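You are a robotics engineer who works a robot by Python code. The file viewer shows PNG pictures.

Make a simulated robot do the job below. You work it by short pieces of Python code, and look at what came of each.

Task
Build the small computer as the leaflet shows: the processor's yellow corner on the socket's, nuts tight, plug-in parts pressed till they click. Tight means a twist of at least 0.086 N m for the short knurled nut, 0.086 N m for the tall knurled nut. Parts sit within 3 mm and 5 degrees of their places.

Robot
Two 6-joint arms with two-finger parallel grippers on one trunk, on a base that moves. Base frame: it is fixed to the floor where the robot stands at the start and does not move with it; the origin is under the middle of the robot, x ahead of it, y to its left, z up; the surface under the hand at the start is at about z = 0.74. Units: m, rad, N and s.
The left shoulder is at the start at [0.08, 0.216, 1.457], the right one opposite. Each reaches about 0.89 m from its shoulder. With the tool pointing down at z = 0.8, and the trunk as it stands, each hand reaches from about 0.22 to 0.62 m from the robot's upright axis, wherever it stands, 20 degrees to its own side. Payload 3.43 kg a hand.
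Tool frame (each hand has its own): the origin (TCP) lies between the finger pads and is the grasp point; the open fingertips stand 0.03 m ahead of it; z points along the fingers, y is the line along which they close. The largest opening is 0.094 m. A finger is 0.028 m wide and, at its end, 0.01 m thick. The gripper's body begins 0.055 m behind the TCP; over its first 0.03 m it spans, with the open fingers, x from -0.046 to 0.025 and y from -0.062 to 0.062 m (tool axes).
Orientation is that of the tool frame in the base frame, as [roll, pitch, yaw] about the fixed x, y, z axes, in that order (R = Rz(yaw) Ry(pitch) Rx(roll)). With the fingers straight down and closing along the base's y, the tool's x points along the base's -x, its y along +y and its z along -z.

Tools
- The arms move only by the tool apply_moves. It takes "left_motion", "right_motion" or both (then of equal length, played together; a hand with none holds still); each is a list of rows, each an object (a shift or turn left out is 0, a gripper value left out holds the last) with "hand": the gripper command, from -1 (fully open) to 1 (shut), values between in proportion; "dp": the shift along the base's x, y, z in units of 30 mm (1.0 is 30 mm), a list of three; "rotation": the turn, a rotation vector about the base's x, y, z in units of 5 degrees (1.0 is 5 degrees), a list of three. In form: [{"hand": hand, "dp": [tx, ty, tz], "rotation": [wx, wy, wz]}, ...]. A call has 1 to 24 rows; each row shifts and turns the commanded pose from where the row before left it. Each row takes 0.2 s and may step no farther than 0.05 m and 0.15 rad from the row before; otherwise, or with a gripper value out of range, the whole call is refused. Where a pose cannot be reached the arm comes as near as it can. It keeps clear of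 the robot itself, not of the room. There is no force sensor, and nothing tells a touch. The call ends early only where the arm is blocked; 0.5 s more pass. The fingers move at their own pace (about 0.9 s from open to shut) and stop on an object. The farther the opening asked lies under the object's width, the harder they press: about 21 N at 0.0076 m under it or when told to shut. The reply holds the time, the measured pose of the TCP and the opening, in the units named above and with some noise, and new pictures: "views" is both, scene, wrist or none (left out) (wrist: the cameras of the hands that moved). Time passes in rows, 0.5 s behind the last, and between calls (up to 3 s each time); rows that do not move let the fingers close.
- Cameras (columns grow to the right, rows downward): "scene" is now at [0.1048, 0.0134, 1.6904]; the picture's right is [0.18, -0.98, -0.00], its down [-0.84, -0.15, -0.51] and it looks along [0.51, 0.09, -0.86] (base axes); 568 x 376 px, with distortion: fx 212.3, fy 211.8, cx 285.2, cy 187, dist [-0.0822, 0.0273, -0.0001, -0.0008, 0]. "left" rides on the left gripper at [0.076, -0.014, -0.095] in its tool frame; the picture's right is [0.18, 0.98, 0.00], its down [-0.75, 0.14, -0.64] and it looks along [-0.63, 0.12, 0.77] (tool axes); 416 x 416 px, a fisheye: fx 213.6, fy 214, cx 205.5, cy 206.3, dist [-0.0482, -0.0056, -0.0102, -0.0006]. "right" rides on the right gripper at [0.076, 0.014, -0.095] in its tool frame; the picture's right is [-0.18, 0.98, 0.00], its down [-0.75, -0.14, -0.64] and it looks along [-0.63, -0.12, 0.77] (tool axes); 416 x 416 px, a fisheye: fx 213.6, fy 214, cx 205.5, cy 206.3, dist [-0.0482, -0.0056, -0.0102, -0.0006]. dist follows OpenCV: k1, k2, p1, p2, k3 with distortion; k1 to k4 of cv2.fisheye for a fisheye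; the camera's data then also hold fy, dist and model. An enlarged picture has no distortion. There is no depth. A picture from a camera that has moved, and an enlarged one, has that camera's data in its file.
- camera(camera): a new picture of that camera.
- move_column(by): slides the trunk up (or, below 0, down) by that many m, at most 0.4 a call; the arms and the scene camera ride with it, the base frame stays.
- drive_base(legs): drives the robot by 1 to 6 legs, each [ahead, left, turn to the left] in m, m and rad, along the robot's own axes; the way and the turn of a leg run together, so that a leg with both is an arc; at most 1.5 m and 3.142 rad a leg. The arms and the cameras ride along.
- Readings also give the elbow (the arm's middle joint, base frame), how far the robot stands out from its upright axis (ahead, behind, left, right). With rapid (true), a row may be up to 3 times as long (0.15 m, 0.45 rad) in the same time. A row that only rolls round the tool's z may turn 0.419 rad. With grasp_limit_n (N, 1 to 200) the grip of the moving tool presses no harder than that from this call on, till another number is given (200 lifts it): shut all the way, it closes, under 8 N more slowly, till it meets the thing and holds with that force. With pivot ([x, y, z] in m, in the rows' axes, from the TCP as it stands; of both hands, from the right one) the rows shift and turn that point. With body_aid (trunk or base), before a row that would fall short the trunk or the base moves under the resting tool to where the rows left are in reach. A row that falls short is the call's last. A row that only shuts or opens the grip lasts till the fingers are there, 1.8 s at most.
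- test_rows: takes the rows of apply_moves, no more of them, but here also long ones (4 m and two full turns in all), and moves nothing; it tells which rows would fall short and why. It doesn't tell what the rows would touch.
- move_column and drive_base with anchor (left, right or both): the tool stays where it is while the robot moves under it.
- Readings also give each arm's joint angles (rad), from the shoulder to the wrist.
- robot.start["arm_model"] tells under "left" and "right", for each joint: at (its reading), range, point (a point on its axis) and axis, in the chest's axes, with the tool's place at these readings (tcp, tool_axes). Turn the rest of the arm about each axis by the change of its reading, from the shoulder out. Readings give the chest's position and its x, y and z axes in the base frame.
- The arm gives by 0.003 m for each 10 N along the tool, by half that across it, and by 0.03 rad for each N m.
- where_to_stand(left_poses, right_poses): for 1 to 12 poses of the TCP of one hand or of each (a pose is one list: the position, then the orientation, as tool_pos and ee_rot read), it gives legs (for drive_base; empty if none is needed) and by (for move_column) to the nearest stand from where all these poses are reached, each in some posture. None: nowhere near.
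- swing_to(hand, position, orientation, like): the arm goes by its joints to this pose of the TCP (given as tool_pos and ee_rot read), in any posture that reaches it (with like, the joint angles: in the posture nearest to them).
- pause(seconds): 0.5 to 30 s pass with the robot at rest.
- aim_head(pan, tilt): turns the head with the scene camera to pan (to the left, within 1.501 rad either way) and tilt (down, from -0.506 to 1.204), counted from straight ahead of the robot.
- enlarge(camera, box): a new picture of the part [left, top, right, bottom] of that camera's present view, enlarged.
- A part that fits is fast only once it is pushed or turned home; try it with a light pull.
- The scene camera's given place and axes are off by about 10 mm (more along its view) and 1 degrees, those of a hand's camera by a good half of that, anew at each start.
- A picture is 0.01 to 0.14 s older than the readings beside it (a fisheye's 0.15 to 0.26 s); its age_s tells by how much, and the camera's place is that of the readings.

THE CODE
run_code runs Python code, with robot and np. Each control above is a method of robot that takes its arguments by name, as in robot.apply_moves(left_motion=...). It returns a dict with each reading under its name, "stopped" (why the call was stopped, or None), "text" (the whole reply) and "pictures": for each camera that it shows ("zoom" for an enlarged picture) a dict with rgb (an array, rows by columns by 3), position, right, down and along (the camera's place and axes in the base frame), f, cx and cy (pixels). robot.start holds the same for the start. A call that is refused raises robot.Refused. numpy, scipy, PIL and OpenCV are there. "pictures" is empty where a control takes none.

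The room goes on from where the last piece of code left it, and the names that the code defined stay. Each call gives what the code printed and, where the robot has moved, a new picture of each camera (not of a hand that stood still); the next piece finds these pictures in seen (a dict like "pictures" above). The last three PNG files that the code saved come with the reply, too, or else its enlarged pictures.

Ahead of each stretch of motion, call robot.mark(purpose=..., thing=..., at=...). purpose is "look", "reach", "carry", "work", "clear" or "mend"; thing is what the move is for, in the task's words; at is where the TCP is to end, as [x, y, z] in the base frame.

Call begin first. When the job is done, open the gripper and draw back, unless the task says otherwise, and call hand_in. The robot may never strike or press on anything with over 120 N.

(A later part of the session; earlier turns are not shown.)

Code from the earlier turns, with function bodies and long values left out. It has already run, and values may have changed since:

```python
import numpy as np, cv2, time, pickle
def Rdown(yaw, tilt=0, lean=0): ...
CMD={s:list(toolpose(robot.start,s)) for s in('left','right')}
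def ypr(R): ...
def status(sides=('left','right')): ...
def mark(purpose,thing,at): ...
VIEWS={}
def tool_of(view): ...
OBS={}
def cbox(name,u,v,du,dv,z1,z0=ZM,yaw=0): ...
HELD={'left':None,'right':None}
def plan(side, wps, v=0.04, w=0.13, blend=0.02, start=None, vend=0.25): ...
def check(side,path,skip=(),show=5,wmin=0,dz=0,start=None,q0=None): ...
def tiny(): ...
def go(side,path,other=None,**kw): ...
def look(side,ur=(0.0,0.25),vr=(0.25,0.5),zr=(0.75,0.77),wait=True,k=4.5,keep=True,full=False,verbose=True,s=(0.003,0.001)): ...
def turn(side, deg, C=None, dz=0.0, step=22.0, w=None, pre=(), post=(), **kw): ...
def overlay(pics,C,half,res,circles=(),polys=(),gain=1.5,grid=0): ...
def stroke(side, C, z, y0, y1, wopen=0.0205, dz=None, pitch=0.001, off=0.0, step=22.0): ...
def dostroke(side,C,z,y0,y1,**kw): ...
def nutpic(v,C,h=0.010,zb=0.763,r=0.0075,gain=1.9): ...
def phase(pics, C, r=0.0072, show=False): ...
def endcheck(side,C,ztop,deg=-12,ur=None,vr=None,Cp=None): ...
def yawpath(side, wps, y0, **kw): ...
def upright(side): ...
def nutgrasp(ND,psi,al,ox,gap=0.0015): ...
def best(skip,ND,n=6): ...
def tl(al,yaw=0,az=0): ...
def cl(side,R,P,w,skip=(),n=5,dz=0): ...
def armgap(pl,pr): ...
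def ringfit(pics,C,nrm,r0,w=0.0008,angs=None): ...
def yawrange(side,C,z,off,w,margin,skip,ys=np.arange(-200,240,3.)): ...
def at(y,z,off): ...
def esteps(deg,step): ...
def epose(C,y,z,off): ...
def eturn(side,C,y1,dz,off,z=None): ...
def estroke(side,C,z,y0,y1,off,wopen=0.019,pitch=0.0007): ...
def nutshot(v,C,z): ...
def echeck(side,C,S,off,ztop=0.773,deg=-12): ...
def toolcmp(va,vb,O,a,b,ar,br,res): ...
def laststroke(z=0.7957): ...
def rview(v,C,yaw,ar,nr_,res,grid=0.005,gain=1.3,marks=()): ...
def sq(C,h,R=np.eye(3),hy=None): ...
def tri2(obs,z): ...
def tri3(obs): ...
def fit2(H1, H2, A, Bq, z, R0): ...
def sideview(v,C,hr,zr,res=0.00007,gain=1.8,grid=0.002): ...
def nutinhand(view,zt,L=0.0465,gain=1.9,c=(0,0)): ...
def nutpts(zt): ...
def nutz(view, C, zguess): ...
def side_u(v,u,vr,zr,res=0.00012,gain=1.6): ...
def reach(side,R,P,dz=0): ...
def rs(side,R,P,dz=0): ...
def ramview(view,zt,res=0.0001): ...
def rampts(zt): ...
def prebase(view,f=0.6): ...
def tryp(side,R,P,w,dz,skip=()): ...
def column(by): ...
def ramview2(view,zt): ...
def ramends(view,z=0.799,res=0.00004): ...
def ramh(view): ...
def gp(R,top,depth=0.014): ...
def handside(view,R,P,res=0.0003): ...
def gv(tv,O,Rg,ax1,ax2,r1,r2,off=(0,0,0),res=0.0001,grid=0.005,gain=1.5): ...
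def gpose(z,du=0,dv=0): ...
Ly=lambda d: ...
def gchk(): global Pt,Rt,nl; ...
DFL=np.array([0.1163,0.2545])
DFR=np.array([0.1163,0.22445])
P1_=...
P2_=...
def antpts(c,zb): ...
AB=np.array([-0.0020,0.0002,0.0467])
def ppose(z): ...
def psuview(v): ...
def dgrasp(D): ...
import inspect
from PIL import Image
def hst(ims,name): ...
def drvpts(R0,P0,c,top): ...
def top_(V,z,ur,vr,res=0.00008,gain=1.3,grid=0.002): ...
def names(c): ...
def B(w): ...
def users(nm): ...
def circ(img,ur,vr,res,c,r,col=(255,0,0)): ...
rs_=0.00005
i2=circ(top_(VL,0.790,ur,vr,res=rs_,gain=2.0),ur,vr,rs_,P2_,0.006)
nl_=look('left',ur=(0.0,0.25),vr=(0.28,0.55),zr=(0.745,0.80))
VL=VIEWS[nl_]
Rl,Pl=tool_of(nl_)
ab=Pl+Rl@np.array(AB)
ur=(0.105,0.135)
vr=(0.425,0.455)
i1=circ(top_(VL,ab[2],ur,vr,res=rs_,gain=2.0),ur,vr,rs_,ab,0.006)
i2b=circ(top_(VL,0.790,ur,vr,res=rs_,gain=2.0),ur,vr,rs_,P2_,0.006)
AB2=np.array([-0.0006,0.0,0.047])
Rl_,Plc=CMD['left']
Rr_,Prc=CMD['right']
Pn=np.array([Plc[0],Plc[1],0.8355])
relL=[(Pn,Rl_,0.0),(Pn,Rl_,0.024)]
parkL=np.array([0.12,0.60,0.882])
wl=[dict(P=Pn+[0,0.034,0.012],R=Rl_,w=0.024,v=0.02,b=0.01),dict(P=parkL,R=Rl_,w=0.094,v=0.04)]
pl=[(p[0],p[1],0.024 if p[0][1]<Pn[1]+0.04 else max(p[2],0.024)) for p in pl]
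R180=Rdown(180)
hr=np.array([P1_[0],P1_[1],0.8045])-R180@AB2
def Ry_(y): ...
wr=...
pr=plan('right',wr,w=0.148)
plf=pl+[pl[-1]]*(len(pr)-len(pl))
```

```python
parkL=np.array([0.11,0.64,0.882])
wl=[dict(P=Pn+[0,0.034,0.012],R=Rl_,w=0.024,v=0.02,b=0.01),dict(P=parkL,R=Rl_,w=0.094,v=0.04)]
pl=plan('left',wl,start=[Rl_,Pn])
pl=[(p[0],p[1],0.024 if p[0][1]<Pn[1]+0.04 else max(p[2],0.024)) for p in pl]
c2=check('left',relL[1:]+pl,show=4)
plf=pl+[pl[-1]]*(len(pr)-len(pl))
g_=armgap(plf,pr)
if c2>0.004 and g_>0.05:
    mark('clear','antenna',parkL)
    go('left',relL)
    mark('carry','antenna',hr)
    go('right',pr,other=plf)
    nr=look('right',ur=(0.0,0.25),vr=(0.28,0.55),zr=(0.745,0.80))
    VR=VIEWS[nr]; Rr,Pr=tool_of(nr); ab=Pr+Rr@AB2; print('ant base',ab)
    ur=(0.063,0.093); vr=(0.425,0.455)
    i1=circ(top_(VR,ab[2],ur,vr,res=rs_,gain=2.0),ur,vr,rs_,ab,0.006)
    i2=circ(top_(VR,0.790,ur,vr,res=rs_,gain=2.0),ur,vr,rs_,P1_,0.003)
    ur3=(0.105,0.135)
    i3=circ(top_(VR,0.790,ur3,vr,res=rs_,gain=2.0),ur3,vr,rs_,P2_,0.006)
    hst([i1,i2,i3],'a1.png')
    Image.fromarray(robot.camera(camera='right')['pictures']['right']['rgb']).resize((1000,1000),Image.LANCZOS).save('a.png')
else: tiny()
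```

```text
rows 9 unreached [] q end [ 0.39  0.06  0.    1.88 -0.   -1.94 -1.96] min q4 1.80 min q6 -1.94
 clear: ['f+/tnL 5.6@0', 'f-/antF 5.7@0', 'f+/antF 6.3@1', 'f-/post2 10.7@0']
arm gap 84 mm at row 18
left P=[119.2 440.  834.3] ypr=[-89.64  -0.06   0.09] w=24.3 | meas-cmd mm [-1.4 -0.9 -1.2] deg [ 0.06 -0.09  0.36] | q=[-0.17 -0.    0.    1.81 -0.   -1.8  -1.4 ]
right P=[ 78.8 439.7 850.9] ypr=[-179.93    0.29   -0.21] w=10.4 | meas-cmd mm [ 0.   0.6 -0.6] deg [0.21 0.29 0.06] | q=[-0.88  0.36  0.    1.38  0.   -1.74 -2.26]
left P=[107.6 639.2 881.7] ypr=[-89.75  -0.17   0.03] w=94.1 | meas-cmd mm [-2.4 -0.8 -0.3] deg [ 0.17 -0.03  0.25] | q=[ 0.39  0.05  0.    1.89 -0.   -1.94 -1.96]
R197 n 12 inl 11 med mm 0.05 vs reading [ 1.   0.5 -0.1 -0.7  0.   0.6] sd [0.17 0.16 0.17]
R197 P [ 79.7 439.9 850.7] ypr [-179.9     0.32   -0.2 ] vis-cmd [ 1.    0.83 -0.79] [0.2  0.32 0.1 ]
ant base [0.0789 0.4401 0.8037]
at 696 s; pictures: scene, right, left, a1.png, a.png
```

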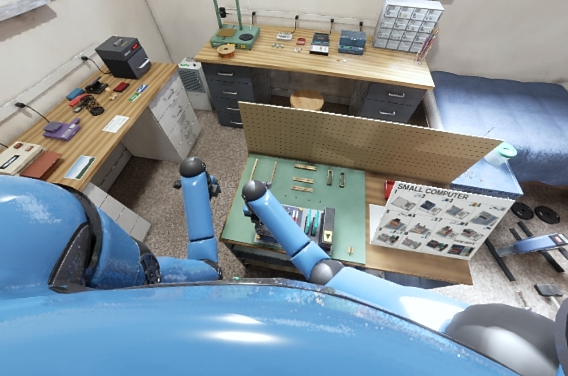

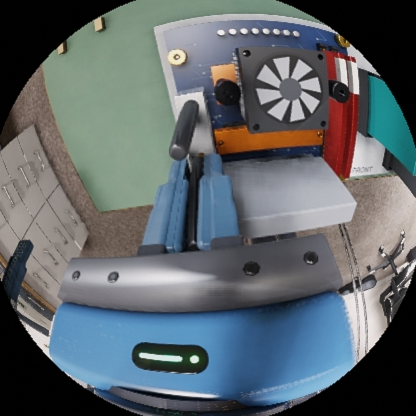

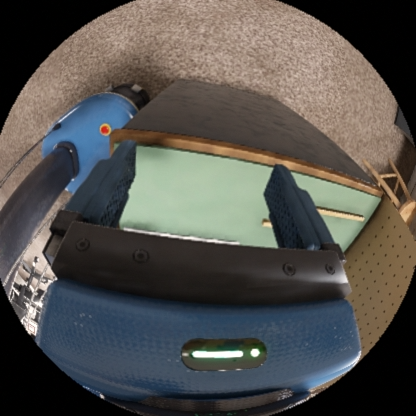

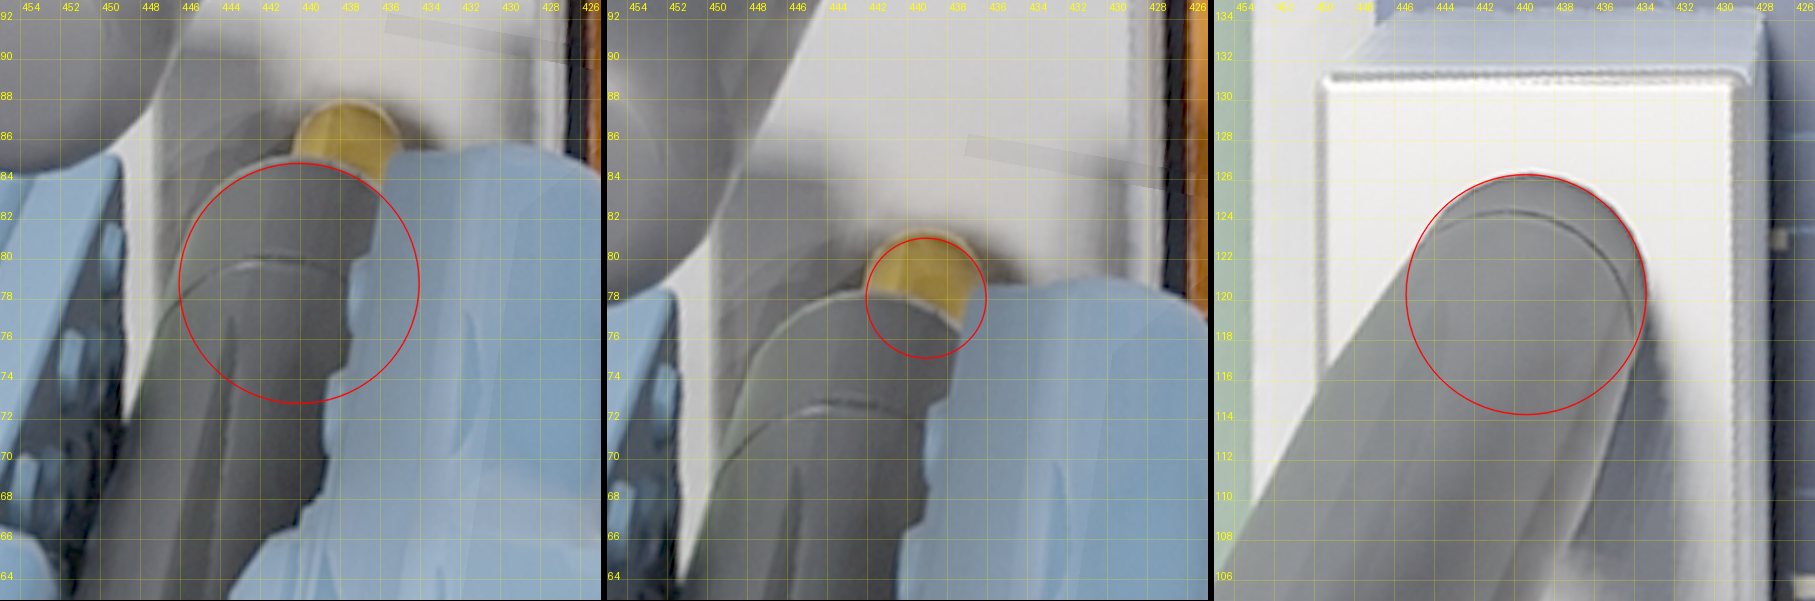

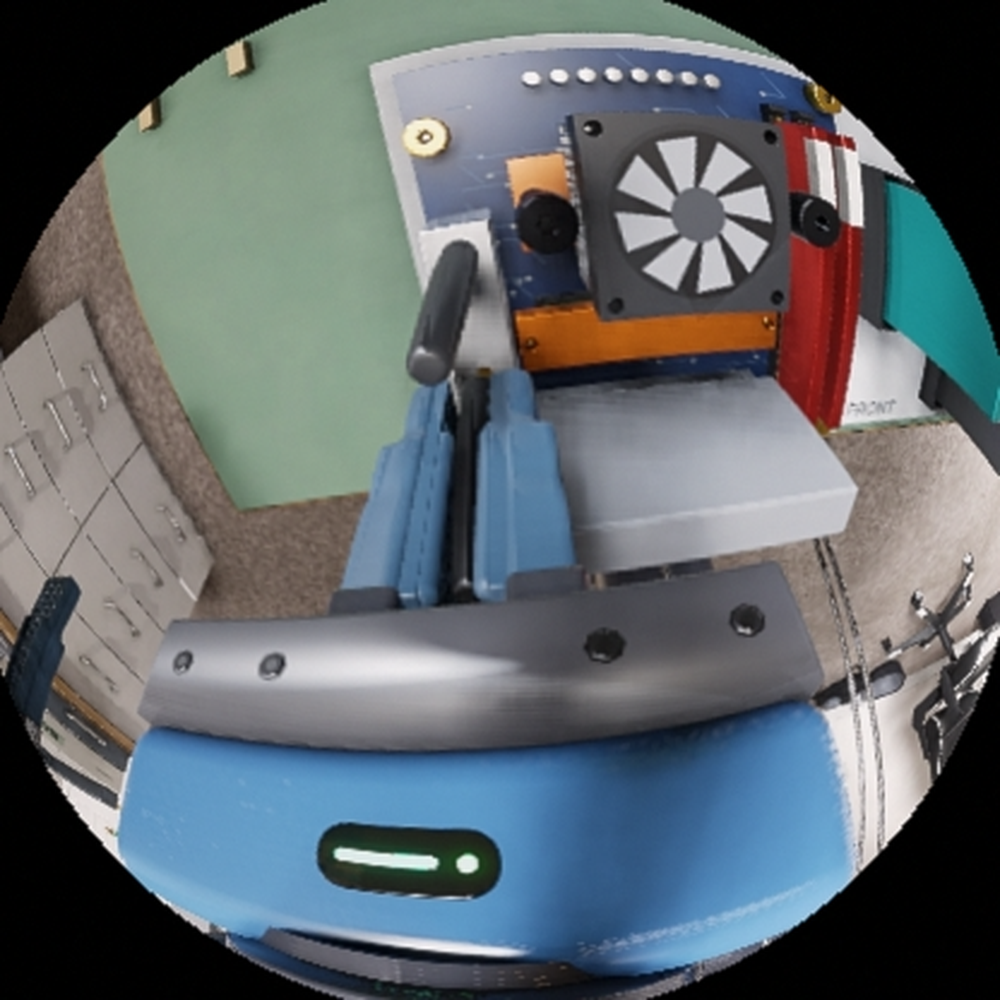

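```python
Rr_,Prc=CMD['right']
Ptr=Prc+[-0.0007,-0.0010,0]
dz=ab[2]-0.790
zs=[-0.0012,-0.003,-0.0055,-0.008,-0.0105,-0.013,-dz-0.002,-dz-0.005]
pr=[(Ptr+[0,0,z],Rr_,0.0) for z in zs[:6]]
mark('carry','antenna',Ptr+[0,0,-dz])
go('right',pr)
nr=look('right',ur=(0.0,0.25),vr=(0.28,0.55),zr=(0.745,0.80))
VR=VIEWS[nr]; Rr,Pr=tool_of(nr); ab=Pr+Rr@AB2; print('ant base',ab)
i1=circ(top_(VR,ab[2],ur,vr,res=rs_,gain=2.0),ur,vr,rs_,ab,0.006)
i2=circ(top_(VR,0.790,ur,vr,res=rs_,gain=2.0),ur,vr,rs_,P1_,0.006)
hst([i1,i2],'a1.png')
```

```text
right P=[ 77.5 437.6 839.5] ypr=[-179.76    0.23   -0.26] w=10.4 | meas-cmd mm [-0.5 -0.5  1. ] deg [0.26 0.23 0.24] | q=[-0.87  0.35  0.    1.35  0.01 -1.7  -2.27]
R198 n 11 inl 10 med mm 0.07 vs reading [ 0.9  1.2 -0.3 -0.2  0.3  0.1] sd [0.16 0.15 0.18]
R198 P [ 78.3 438.7 838.4] ypr [-179.86    0.3    -0.29] vis-cmd [ 0.33  0.59 -0.15] [0.29 0.3  0.14]
ant base [0.0775 0.4389 0.7914]
at 698 s; pictures: scene, right, a1.png
```

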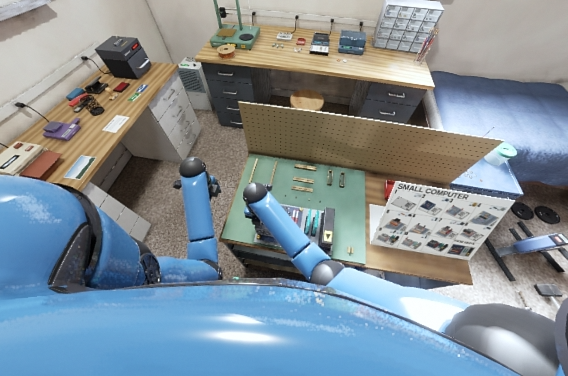

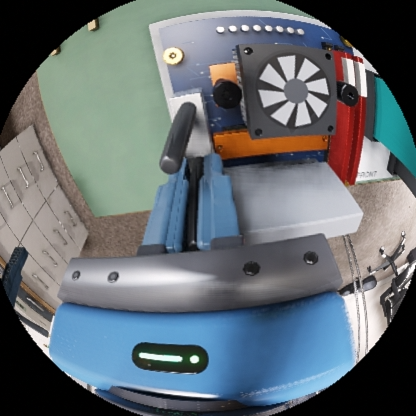

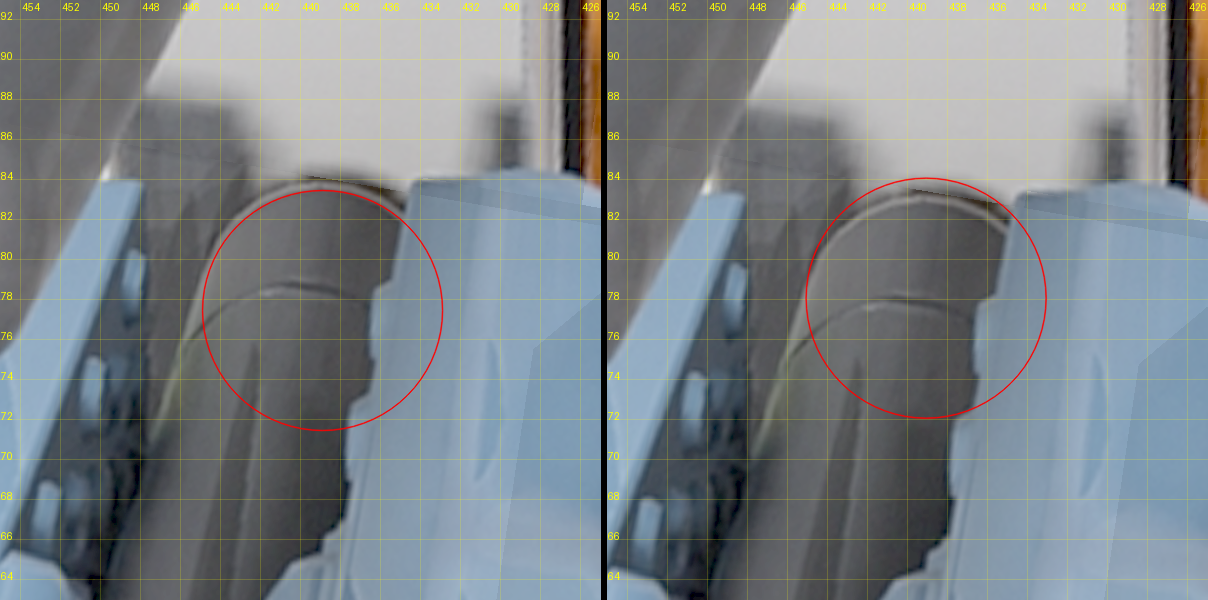

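```python
Rr_,Prc=CMD['right']
pr=[(Prc+[0.0002,0.0001,z],Rr_,0.0) for z in (-0.0025,-0.005,-0.007)]
mark('work','antenna',pr[-1][0])
go('right',pr)
nr=look('right',ur=(0.0,0.25),vr=(0.28,0.55),zr=(0.745,0.80))
VR=VIEWS[nr]; Rr,Pr=tool_of(nr); ab=Pr+Rr@AB2; print('ant base',ab)
i3=circ(top_(VR,0.790,ur,vr,res=rs_,gain=2.0),ur,vr,rs_,P1_,0.006)
hst([i2,i3],'a1.png')
```

```text
right P=[ 76.7 438.8 834.9] ypr=[-179.88    0.17   -0.15] w=10.4 | meas-cmd mm [-1.6  0.6  3.4] deg [0.15 0.17 0.12] | q=[-0.88  0.35  0.    1.34  0.   -1.69 -2.26]
R199 n 9 inl 8 med mm 0.05 vs reading [ 1.1  0.8 -0.2 -0.4  0.1  0.2] sd [0.16 0.15 0.16]
R199 P [ 78.1 439.2 835.2] ypr [-179.85    0.27   -0.19] vis-cmd [-0.08  1.02  3.73] [0.19 0.27 0.15]
ant base [0.0773 0.4393 0.7882]
at 699 s; pictures: scene, right, a1.png
```

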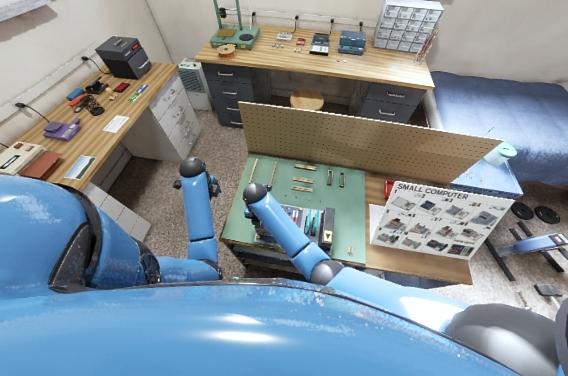

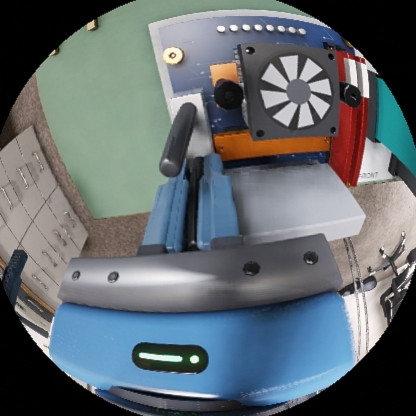

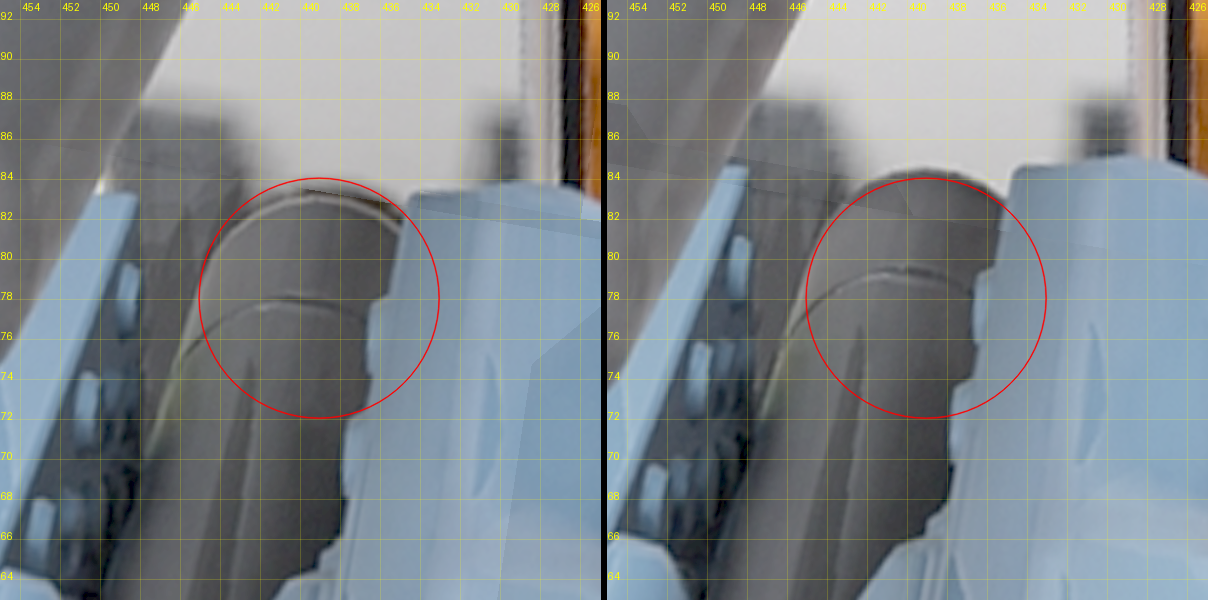

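```python
cbox('antN',P1_[0],P1_[1],0.012,0.012,0.870,z0=0.79)
HELD['right']=None
Rr_,Prc=CMD['right']
Pn=np.array([Prc[0]+0.0003,Prc[1]+0.0004,0.8357])
relR=[(Pn,Rr_,0.0),(Pn,Rr_,0.028)]
parkR=np.array([0.27,0.17,0.925])
wr=[dict(P=Pn+[0.002,0,0.040],R=Rr_,w=0.028,v=0.02,b=0.004),
    dict(P=Pn+[0.003,0,0.079],R=Rr_,w=0.034,v=0.024,b=0.003),
    dict(P=[0.15,0.375,0.917],R=Rdown(168),w=0.07,v=0.04,b=0.03),
    dict(P=parkR,R=Rdown(130),w=0.094,v=0.044)]
pr=plan('right',wr,start=[Rr_,Pn],w=0.148)
pr=[(p[0],p[1],0.028 if p[0][2]<0.905 else max(p[2],0.028)) for p in pr]
print(len(pr),[np.round(p[0]*1000).astype(int).tolist()+[round(ypr(p[1])[0]),round(p[2]*1000)] for p in pr])
c1=check('right',relR[1:]+pr,show=10)
tiny()
```

```text
14 [[79, 439, 844, 180, 28], [80, 439, 859, 180, 28], [81, 439, 878, 180, 28], [81, 439, 901, 180, 28], [93, 428, 915, 178, 40], [121, 402, 916, 173, 55], [147, 375, 917, 168, 68], [170, 341, 918, 162, 74], [191, 306, 920, 155, 78], [211, 270, 921, 149, 82], [232, 234, 922, 142, 86], [251, 202, 924, 136, 90], [264, 181, 925, 132, 93], [270, 170, 925, 130, 94]]
rows 15 unreached [] q end [-0.2   0.47  0.    1.44 -0.   -1.91 -2.07] min q4 1.33 min q6 -1.94
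 clear: ['f+/gpu 6.7@0', 'f-/gpu 6.7@0', 'f-/antN 7.5@3', 'f+/antN 8.5@2', 'f-/post1 12.3@0', 'f+/post1 13.2@0', 'f-/antF 15.3@5', 'f+/fan 15.5@1', 'f-/io 16.0@0', 'f+/io 16.1@0']
at 699 s; pictures: t.png
```

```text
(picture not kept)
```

```python
up=[(Pn+[0.0005,0,0.008],Rr_,0.028),(Pn+[0.0015,0,0.026],Rr_,0.028),(Pn+[0.0025,0,0.050],Rr_,0.028),(Pn+[0.003,0,0.072],Rr_,0.028),(Pn+[0.006,-0.003,0.081],Rr_,0.032)]
wr=[dict(P=[0.15,0.375,0.918],R=Rdown(168),w=0.07,v=0.04,b=0.03),
    dict(P=parkR,R=Rdown(130),w=0.094,v=0.044)]
rest=plan('right',wr,start=[Rr_,up[-1][0]],w=0.148)
pr=up+[(p[0],p[1],max(p[2],0.034)) for p in rest]
print(len(pr),[np.round(p[0]*1000).astype(int).tolist()+[round(ypr(p[1])[0]),round(p[2]*1000)] for p in pr])
c1=check('right',relR[1:]+pr,show=6)
if c1>0.005:
    mark('clear','antenna',parkR)
    go('right',relR+pr)
    r=robot.enlarge(camera='scene',box=[245,185,345,255])['pictures']['zoom']
    Image.fromarray(r['rgb']).resize((1700,int(1700*r['rgb'].shape[0]/r['rgb'].shape[1])),Image.LANCZOS).save('b.png')
else: tiny()
```

```text
16 [[79, 439, 844, 180, 28], [80, 439, 862, 180, 28], [81, 439, 886, 180, 28], [82, 439, 908, 180, 28], [85, 436, 917, 180, 32], [94, 427, 917, 178, 34], [111, 411, 917, 175, 34], [131, 392, 918, 171, 50], [155, 365, 918, 166, 69], [175, 332, 919, 160, 75], [195, 298, 921, 154, 79], [215, 265, 922, 148, 83], [234, 231, 923, 141, 87], [252, 200, 924, 136, 90], [264, 180, 925, 132, 93], [270, 170, 925, 130, 94]]
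rows 17 unreached [] q end [-0.2   0.47  0.    1.44 -0.   -1.91 -2.07] min q4 1.33 min q6 -1.94
 clear: ['f+/gpu 6.7@0', 'f-/gpu 6.7@0', 'f-/antN 7.5@0', 'f+/antN 8.5@0', 'f-/post1 12.3@0', 'f+/post1 13.2@0']
right P=[269.6 169.8 925.1] ypr=[130.22   0.23  -0.15] w=92.9 | meas-cmd mm [-0.4 -0.2  0.1] deg [0.27 0.03 0.22] | q=[-0.2   0.47  0.    1.44  0.   -1.91 -2.07]
at 704 s; pictures: scene, right, b.png
```

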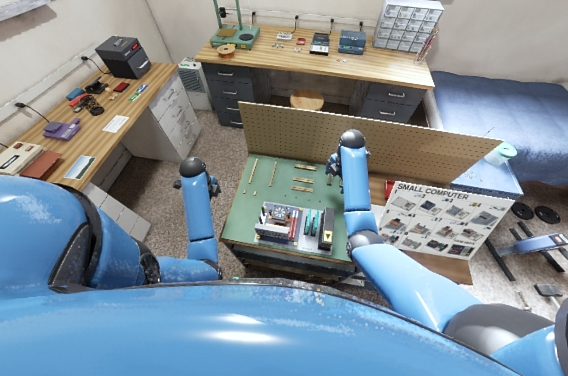

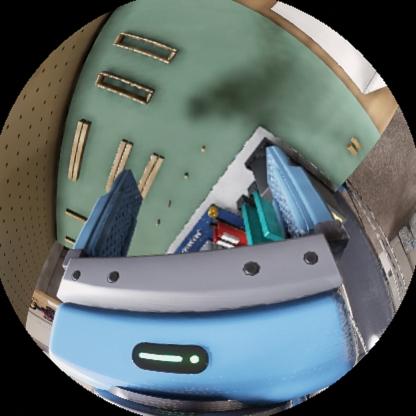

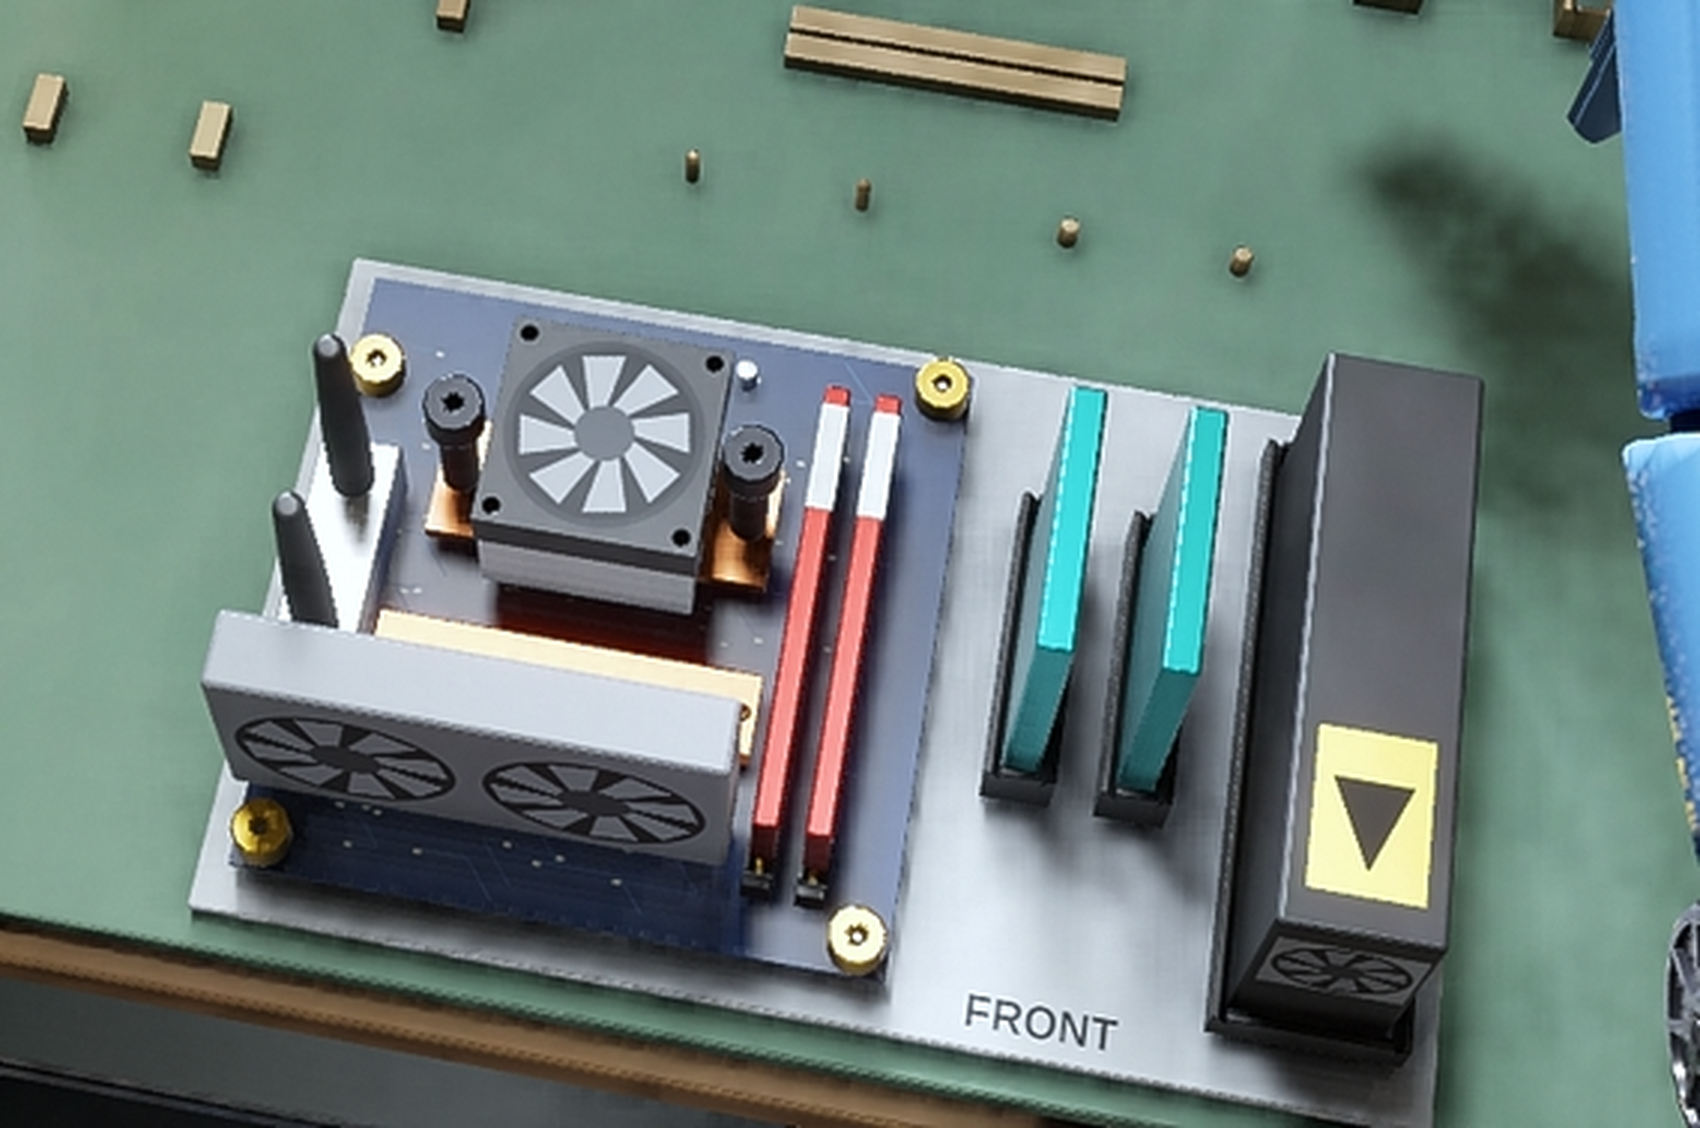

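```python
ns=look('scene',ur=(0.0,0.22),vr=(0.13,0.48),zr=(0.745,0.87))
VS=VIEWS[ns]
def rect(img,ur,vr,res,c,du,dv,col=(255,0,255)):
    img=np.ascontiguousarray(img)
    p0=(int(round((vr[1]-c[1]-dv/2)/res)),int(round((ur[1]-c[0]-du/2)/res))); p1=(int(round((vr[1]-c[1]+dv/2)/res)),int(round((ur[1]-c[0]+du/2)/res)))
    cv2.rectangle(img,p0,p1,col,1); return img
res_=0.00017
ur=(0.02,0.19)
vr=(0.42,0.46); k1=top_(VS,0.870,ur,vr,res=res_,grid=0.01); k1=circ(k1,ur,vr,res_,P1_,0.004); k1=circ(k1,ur,vr,res_,P2_,0.004)
vr=(0.21,0.27); k2=top_(VS,0.8527,ur,vr,res=res_,grid=0.01,gain=1); k2=rect(k2,ur,vr,res_,DFL,0.0696,0.0093); k2=rect(k2,ur,vr,res_,DFR,0.0696,0.0093)
vr=(0.29,0.33); k3=top_(VS,0.799,ur,vr,res=res_,grid=0.01,gain=1)
for k in ('ram1','ram2'): k3=rect(k3,ur,vr,res_,OBS[k][0],2*OBS[k][1][0],2*OBS[k][1][1],(0,255,255))
vr=(0.315,0.465); k4=top_(VS,0.848,ur,vr,res=res_,grid=0.01,gain=1); k4=rect(k4,ur,vr,res_,OBS['gpu'][0],2*OBS['gpu'][1][0],2*OBS['gpu'][1][1])
hst([k1,k2,k3,k4],'a1.png')
r=robot.enlarge(camera='scene',box=[415,236,465,264])['pictures']['zoom']
Image.fromarray(r['rgb']).resize((1400,int(1400*r['rgb'].shape[0]/r['rgb'].shape[1])),Image.LANCZOS).save('b.png')
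r=robot.enlarge(camera='scene',box=[205,120,465,290])['pictures']['zoom']
Image.fromarray(r['rgb']).resize((1500,int(1500*r['rgb'].shape[0]/r['rgb'].shape[1])),Image.LANCZOS).save('c.png')
status()
```

```text
S200 n 5 inl 5 med mm 0.12 vs reading [ 0.4  0.2  0.1  0.4 -0.6  0. ] sd [0.24 0.23 0.29]
left P=[108.7 638.6 881.5] ypr=[-89.75  -0.17   0.03] w=94.1 | meas-cmd mm [-1.3 -1.4 -0.5] deg [ 0.17 -0.03  0.25] | q=[ 0.39  0.05  0.    1.89 -0.   -1.94 -1.96]
right P=[269.7 169.7 924.9] ypr=[130.22   0.17  -0.15] w=92.9 | meas-cmd mm [-0.3 -0.3 -0.1] deg [ 0.23 -0.    0.22] | q=[-0.2   0.47  0.    1.44  0.   -1.91 -2.07]
at 704 s; pictures: scene, a1.png, b.png, c.png
```

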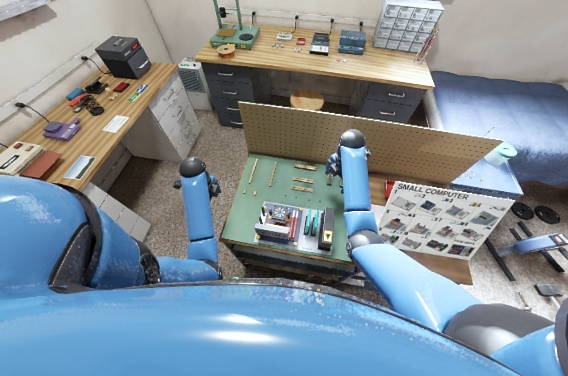

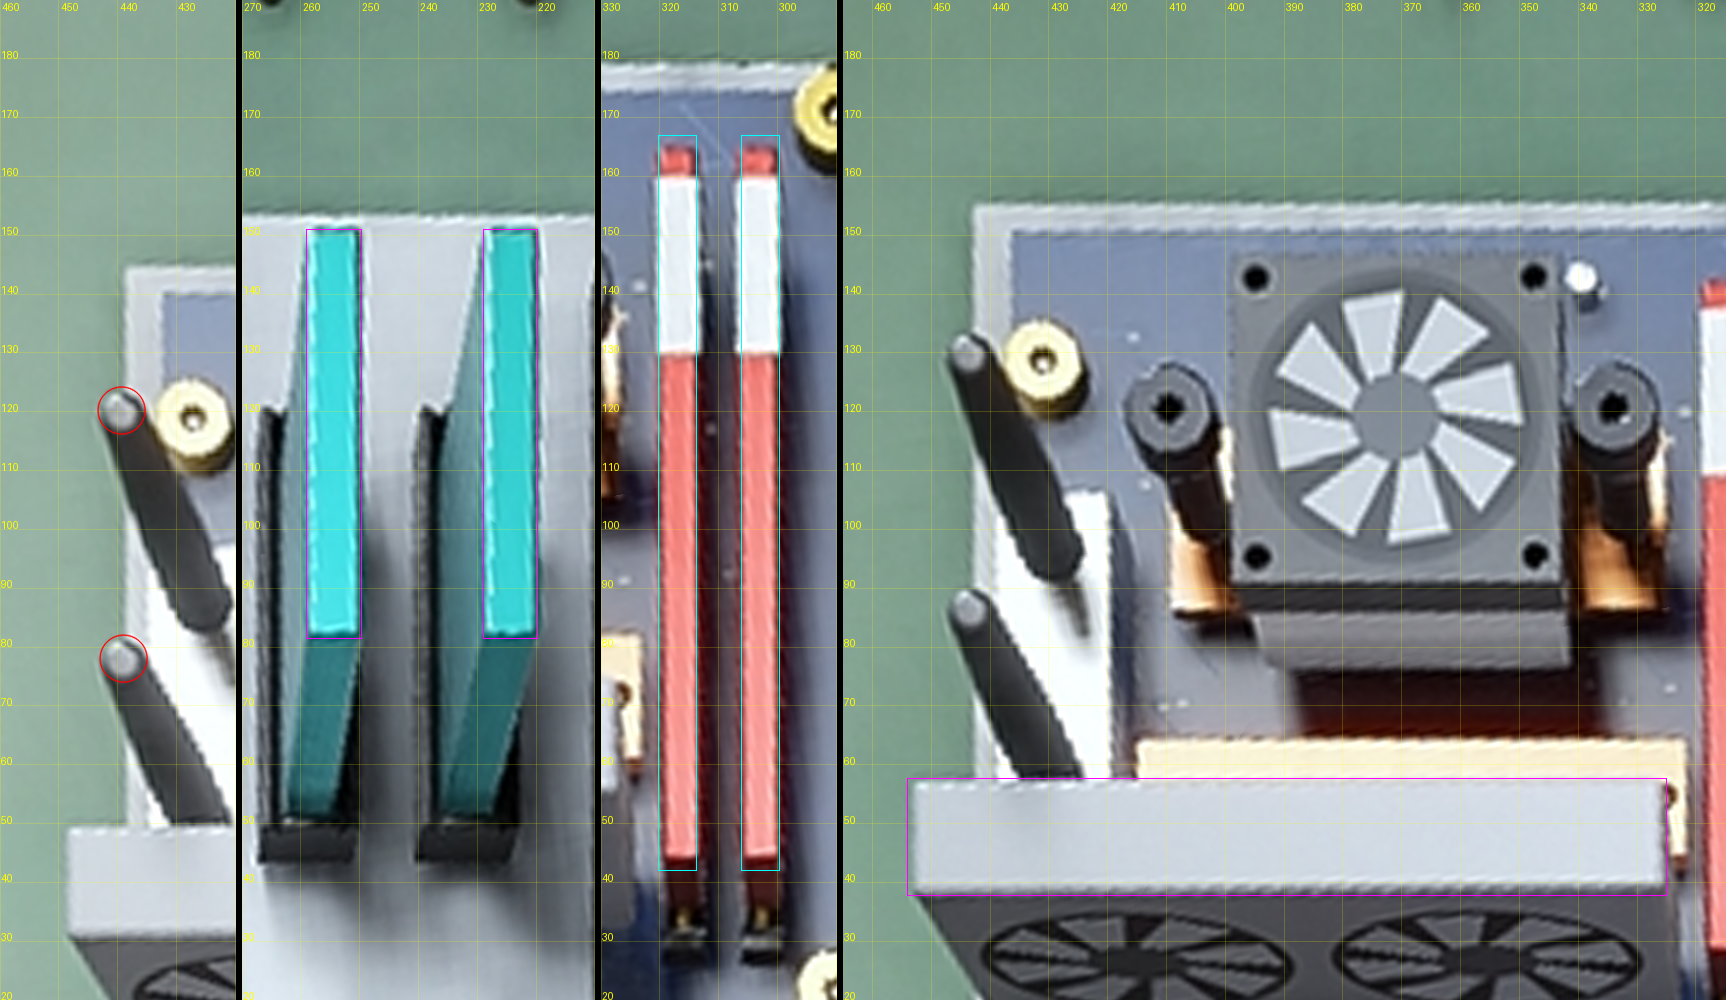

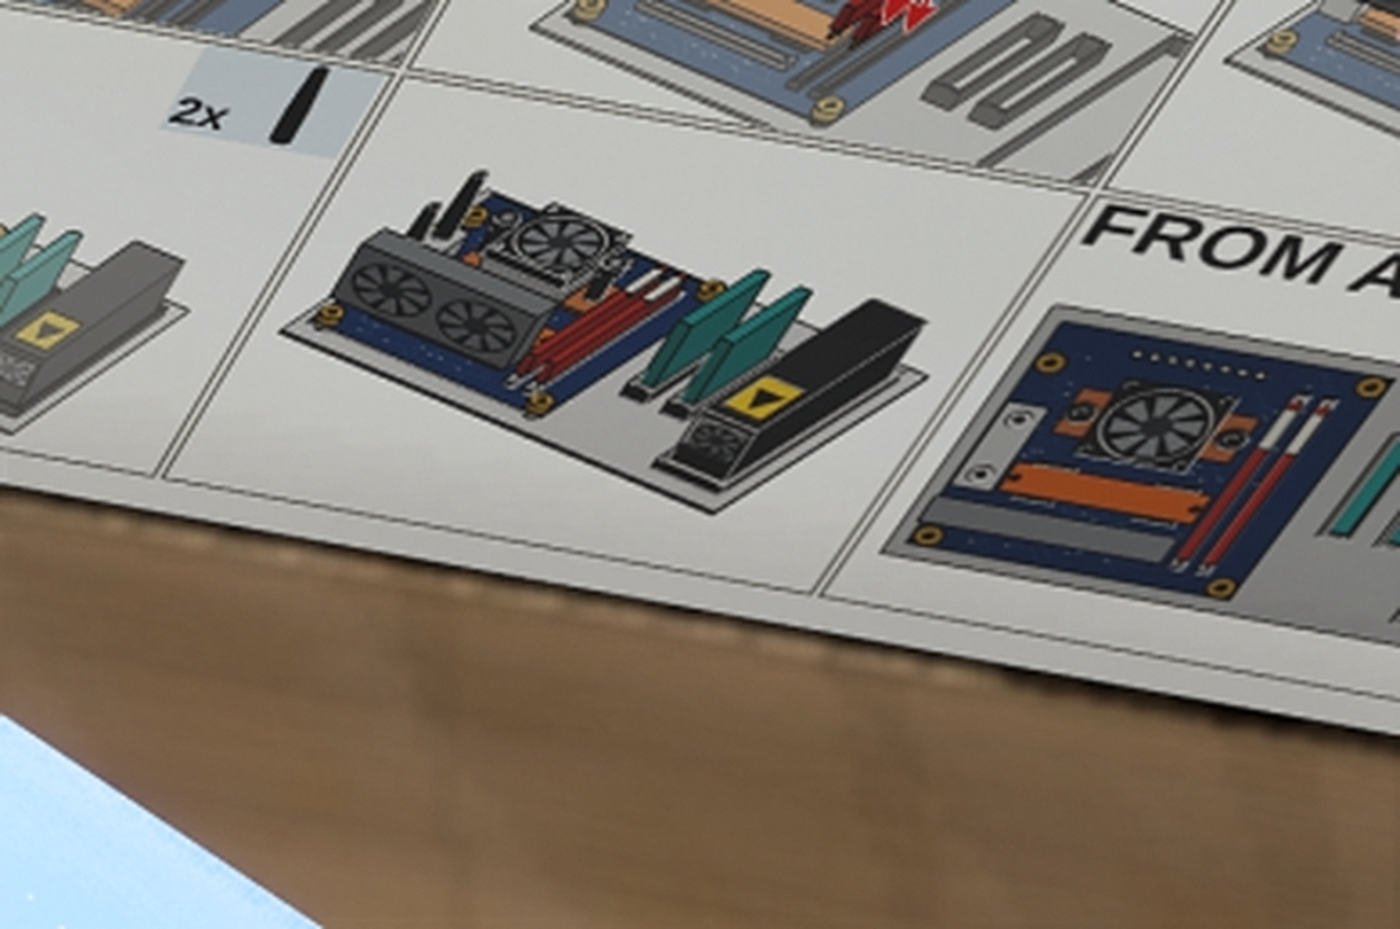

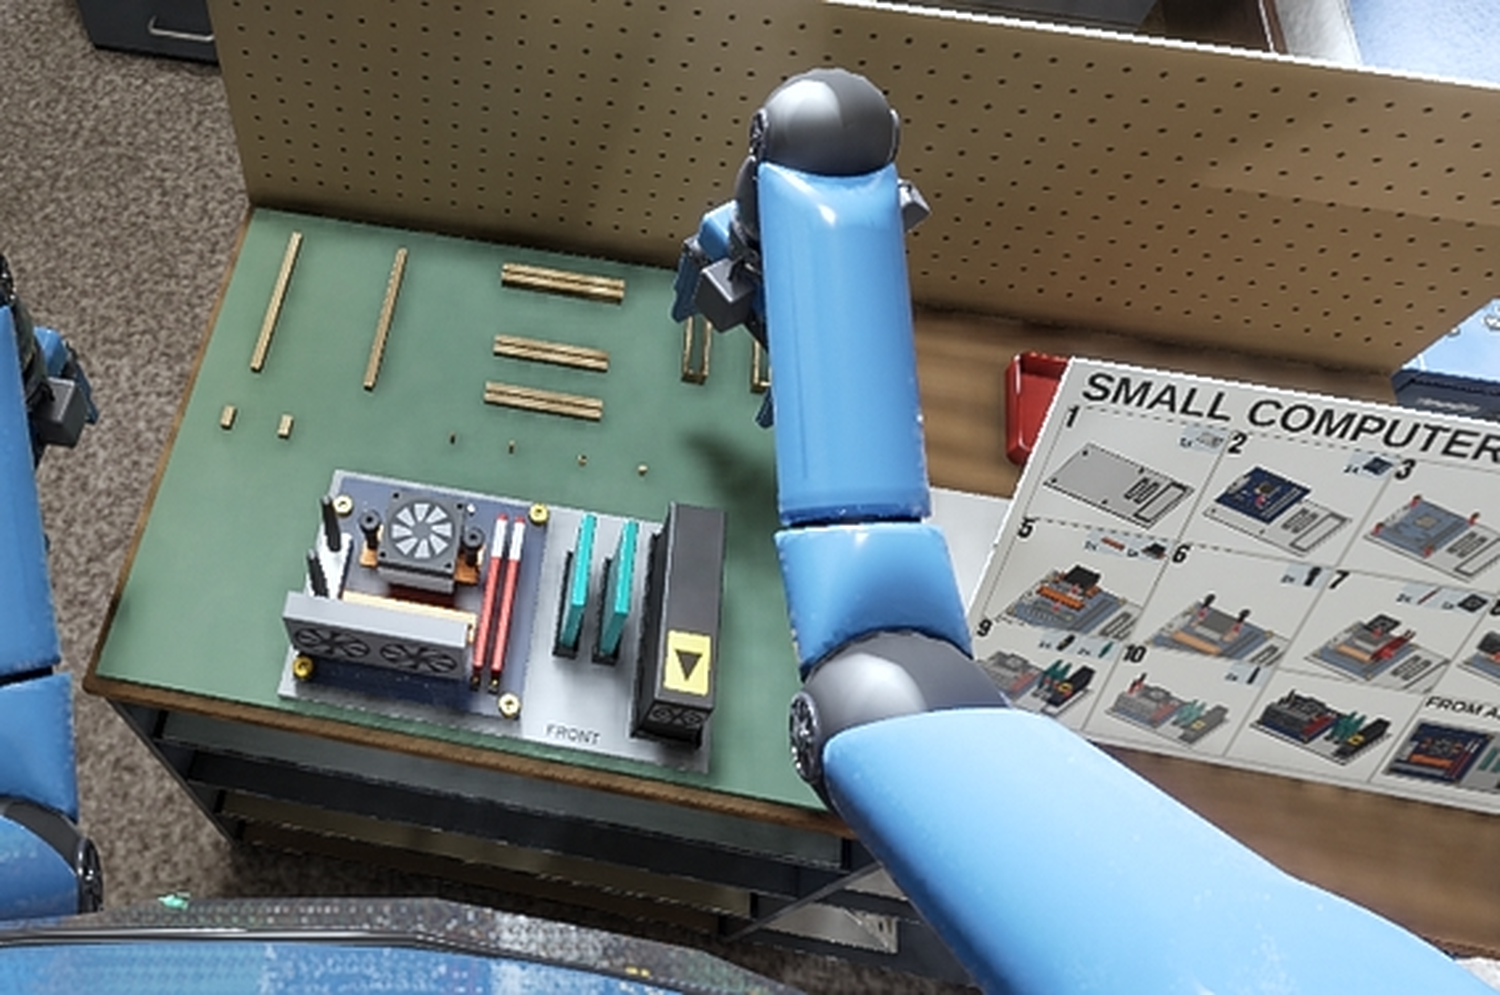

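Request:
hand_in()

```text
Handed in.
```

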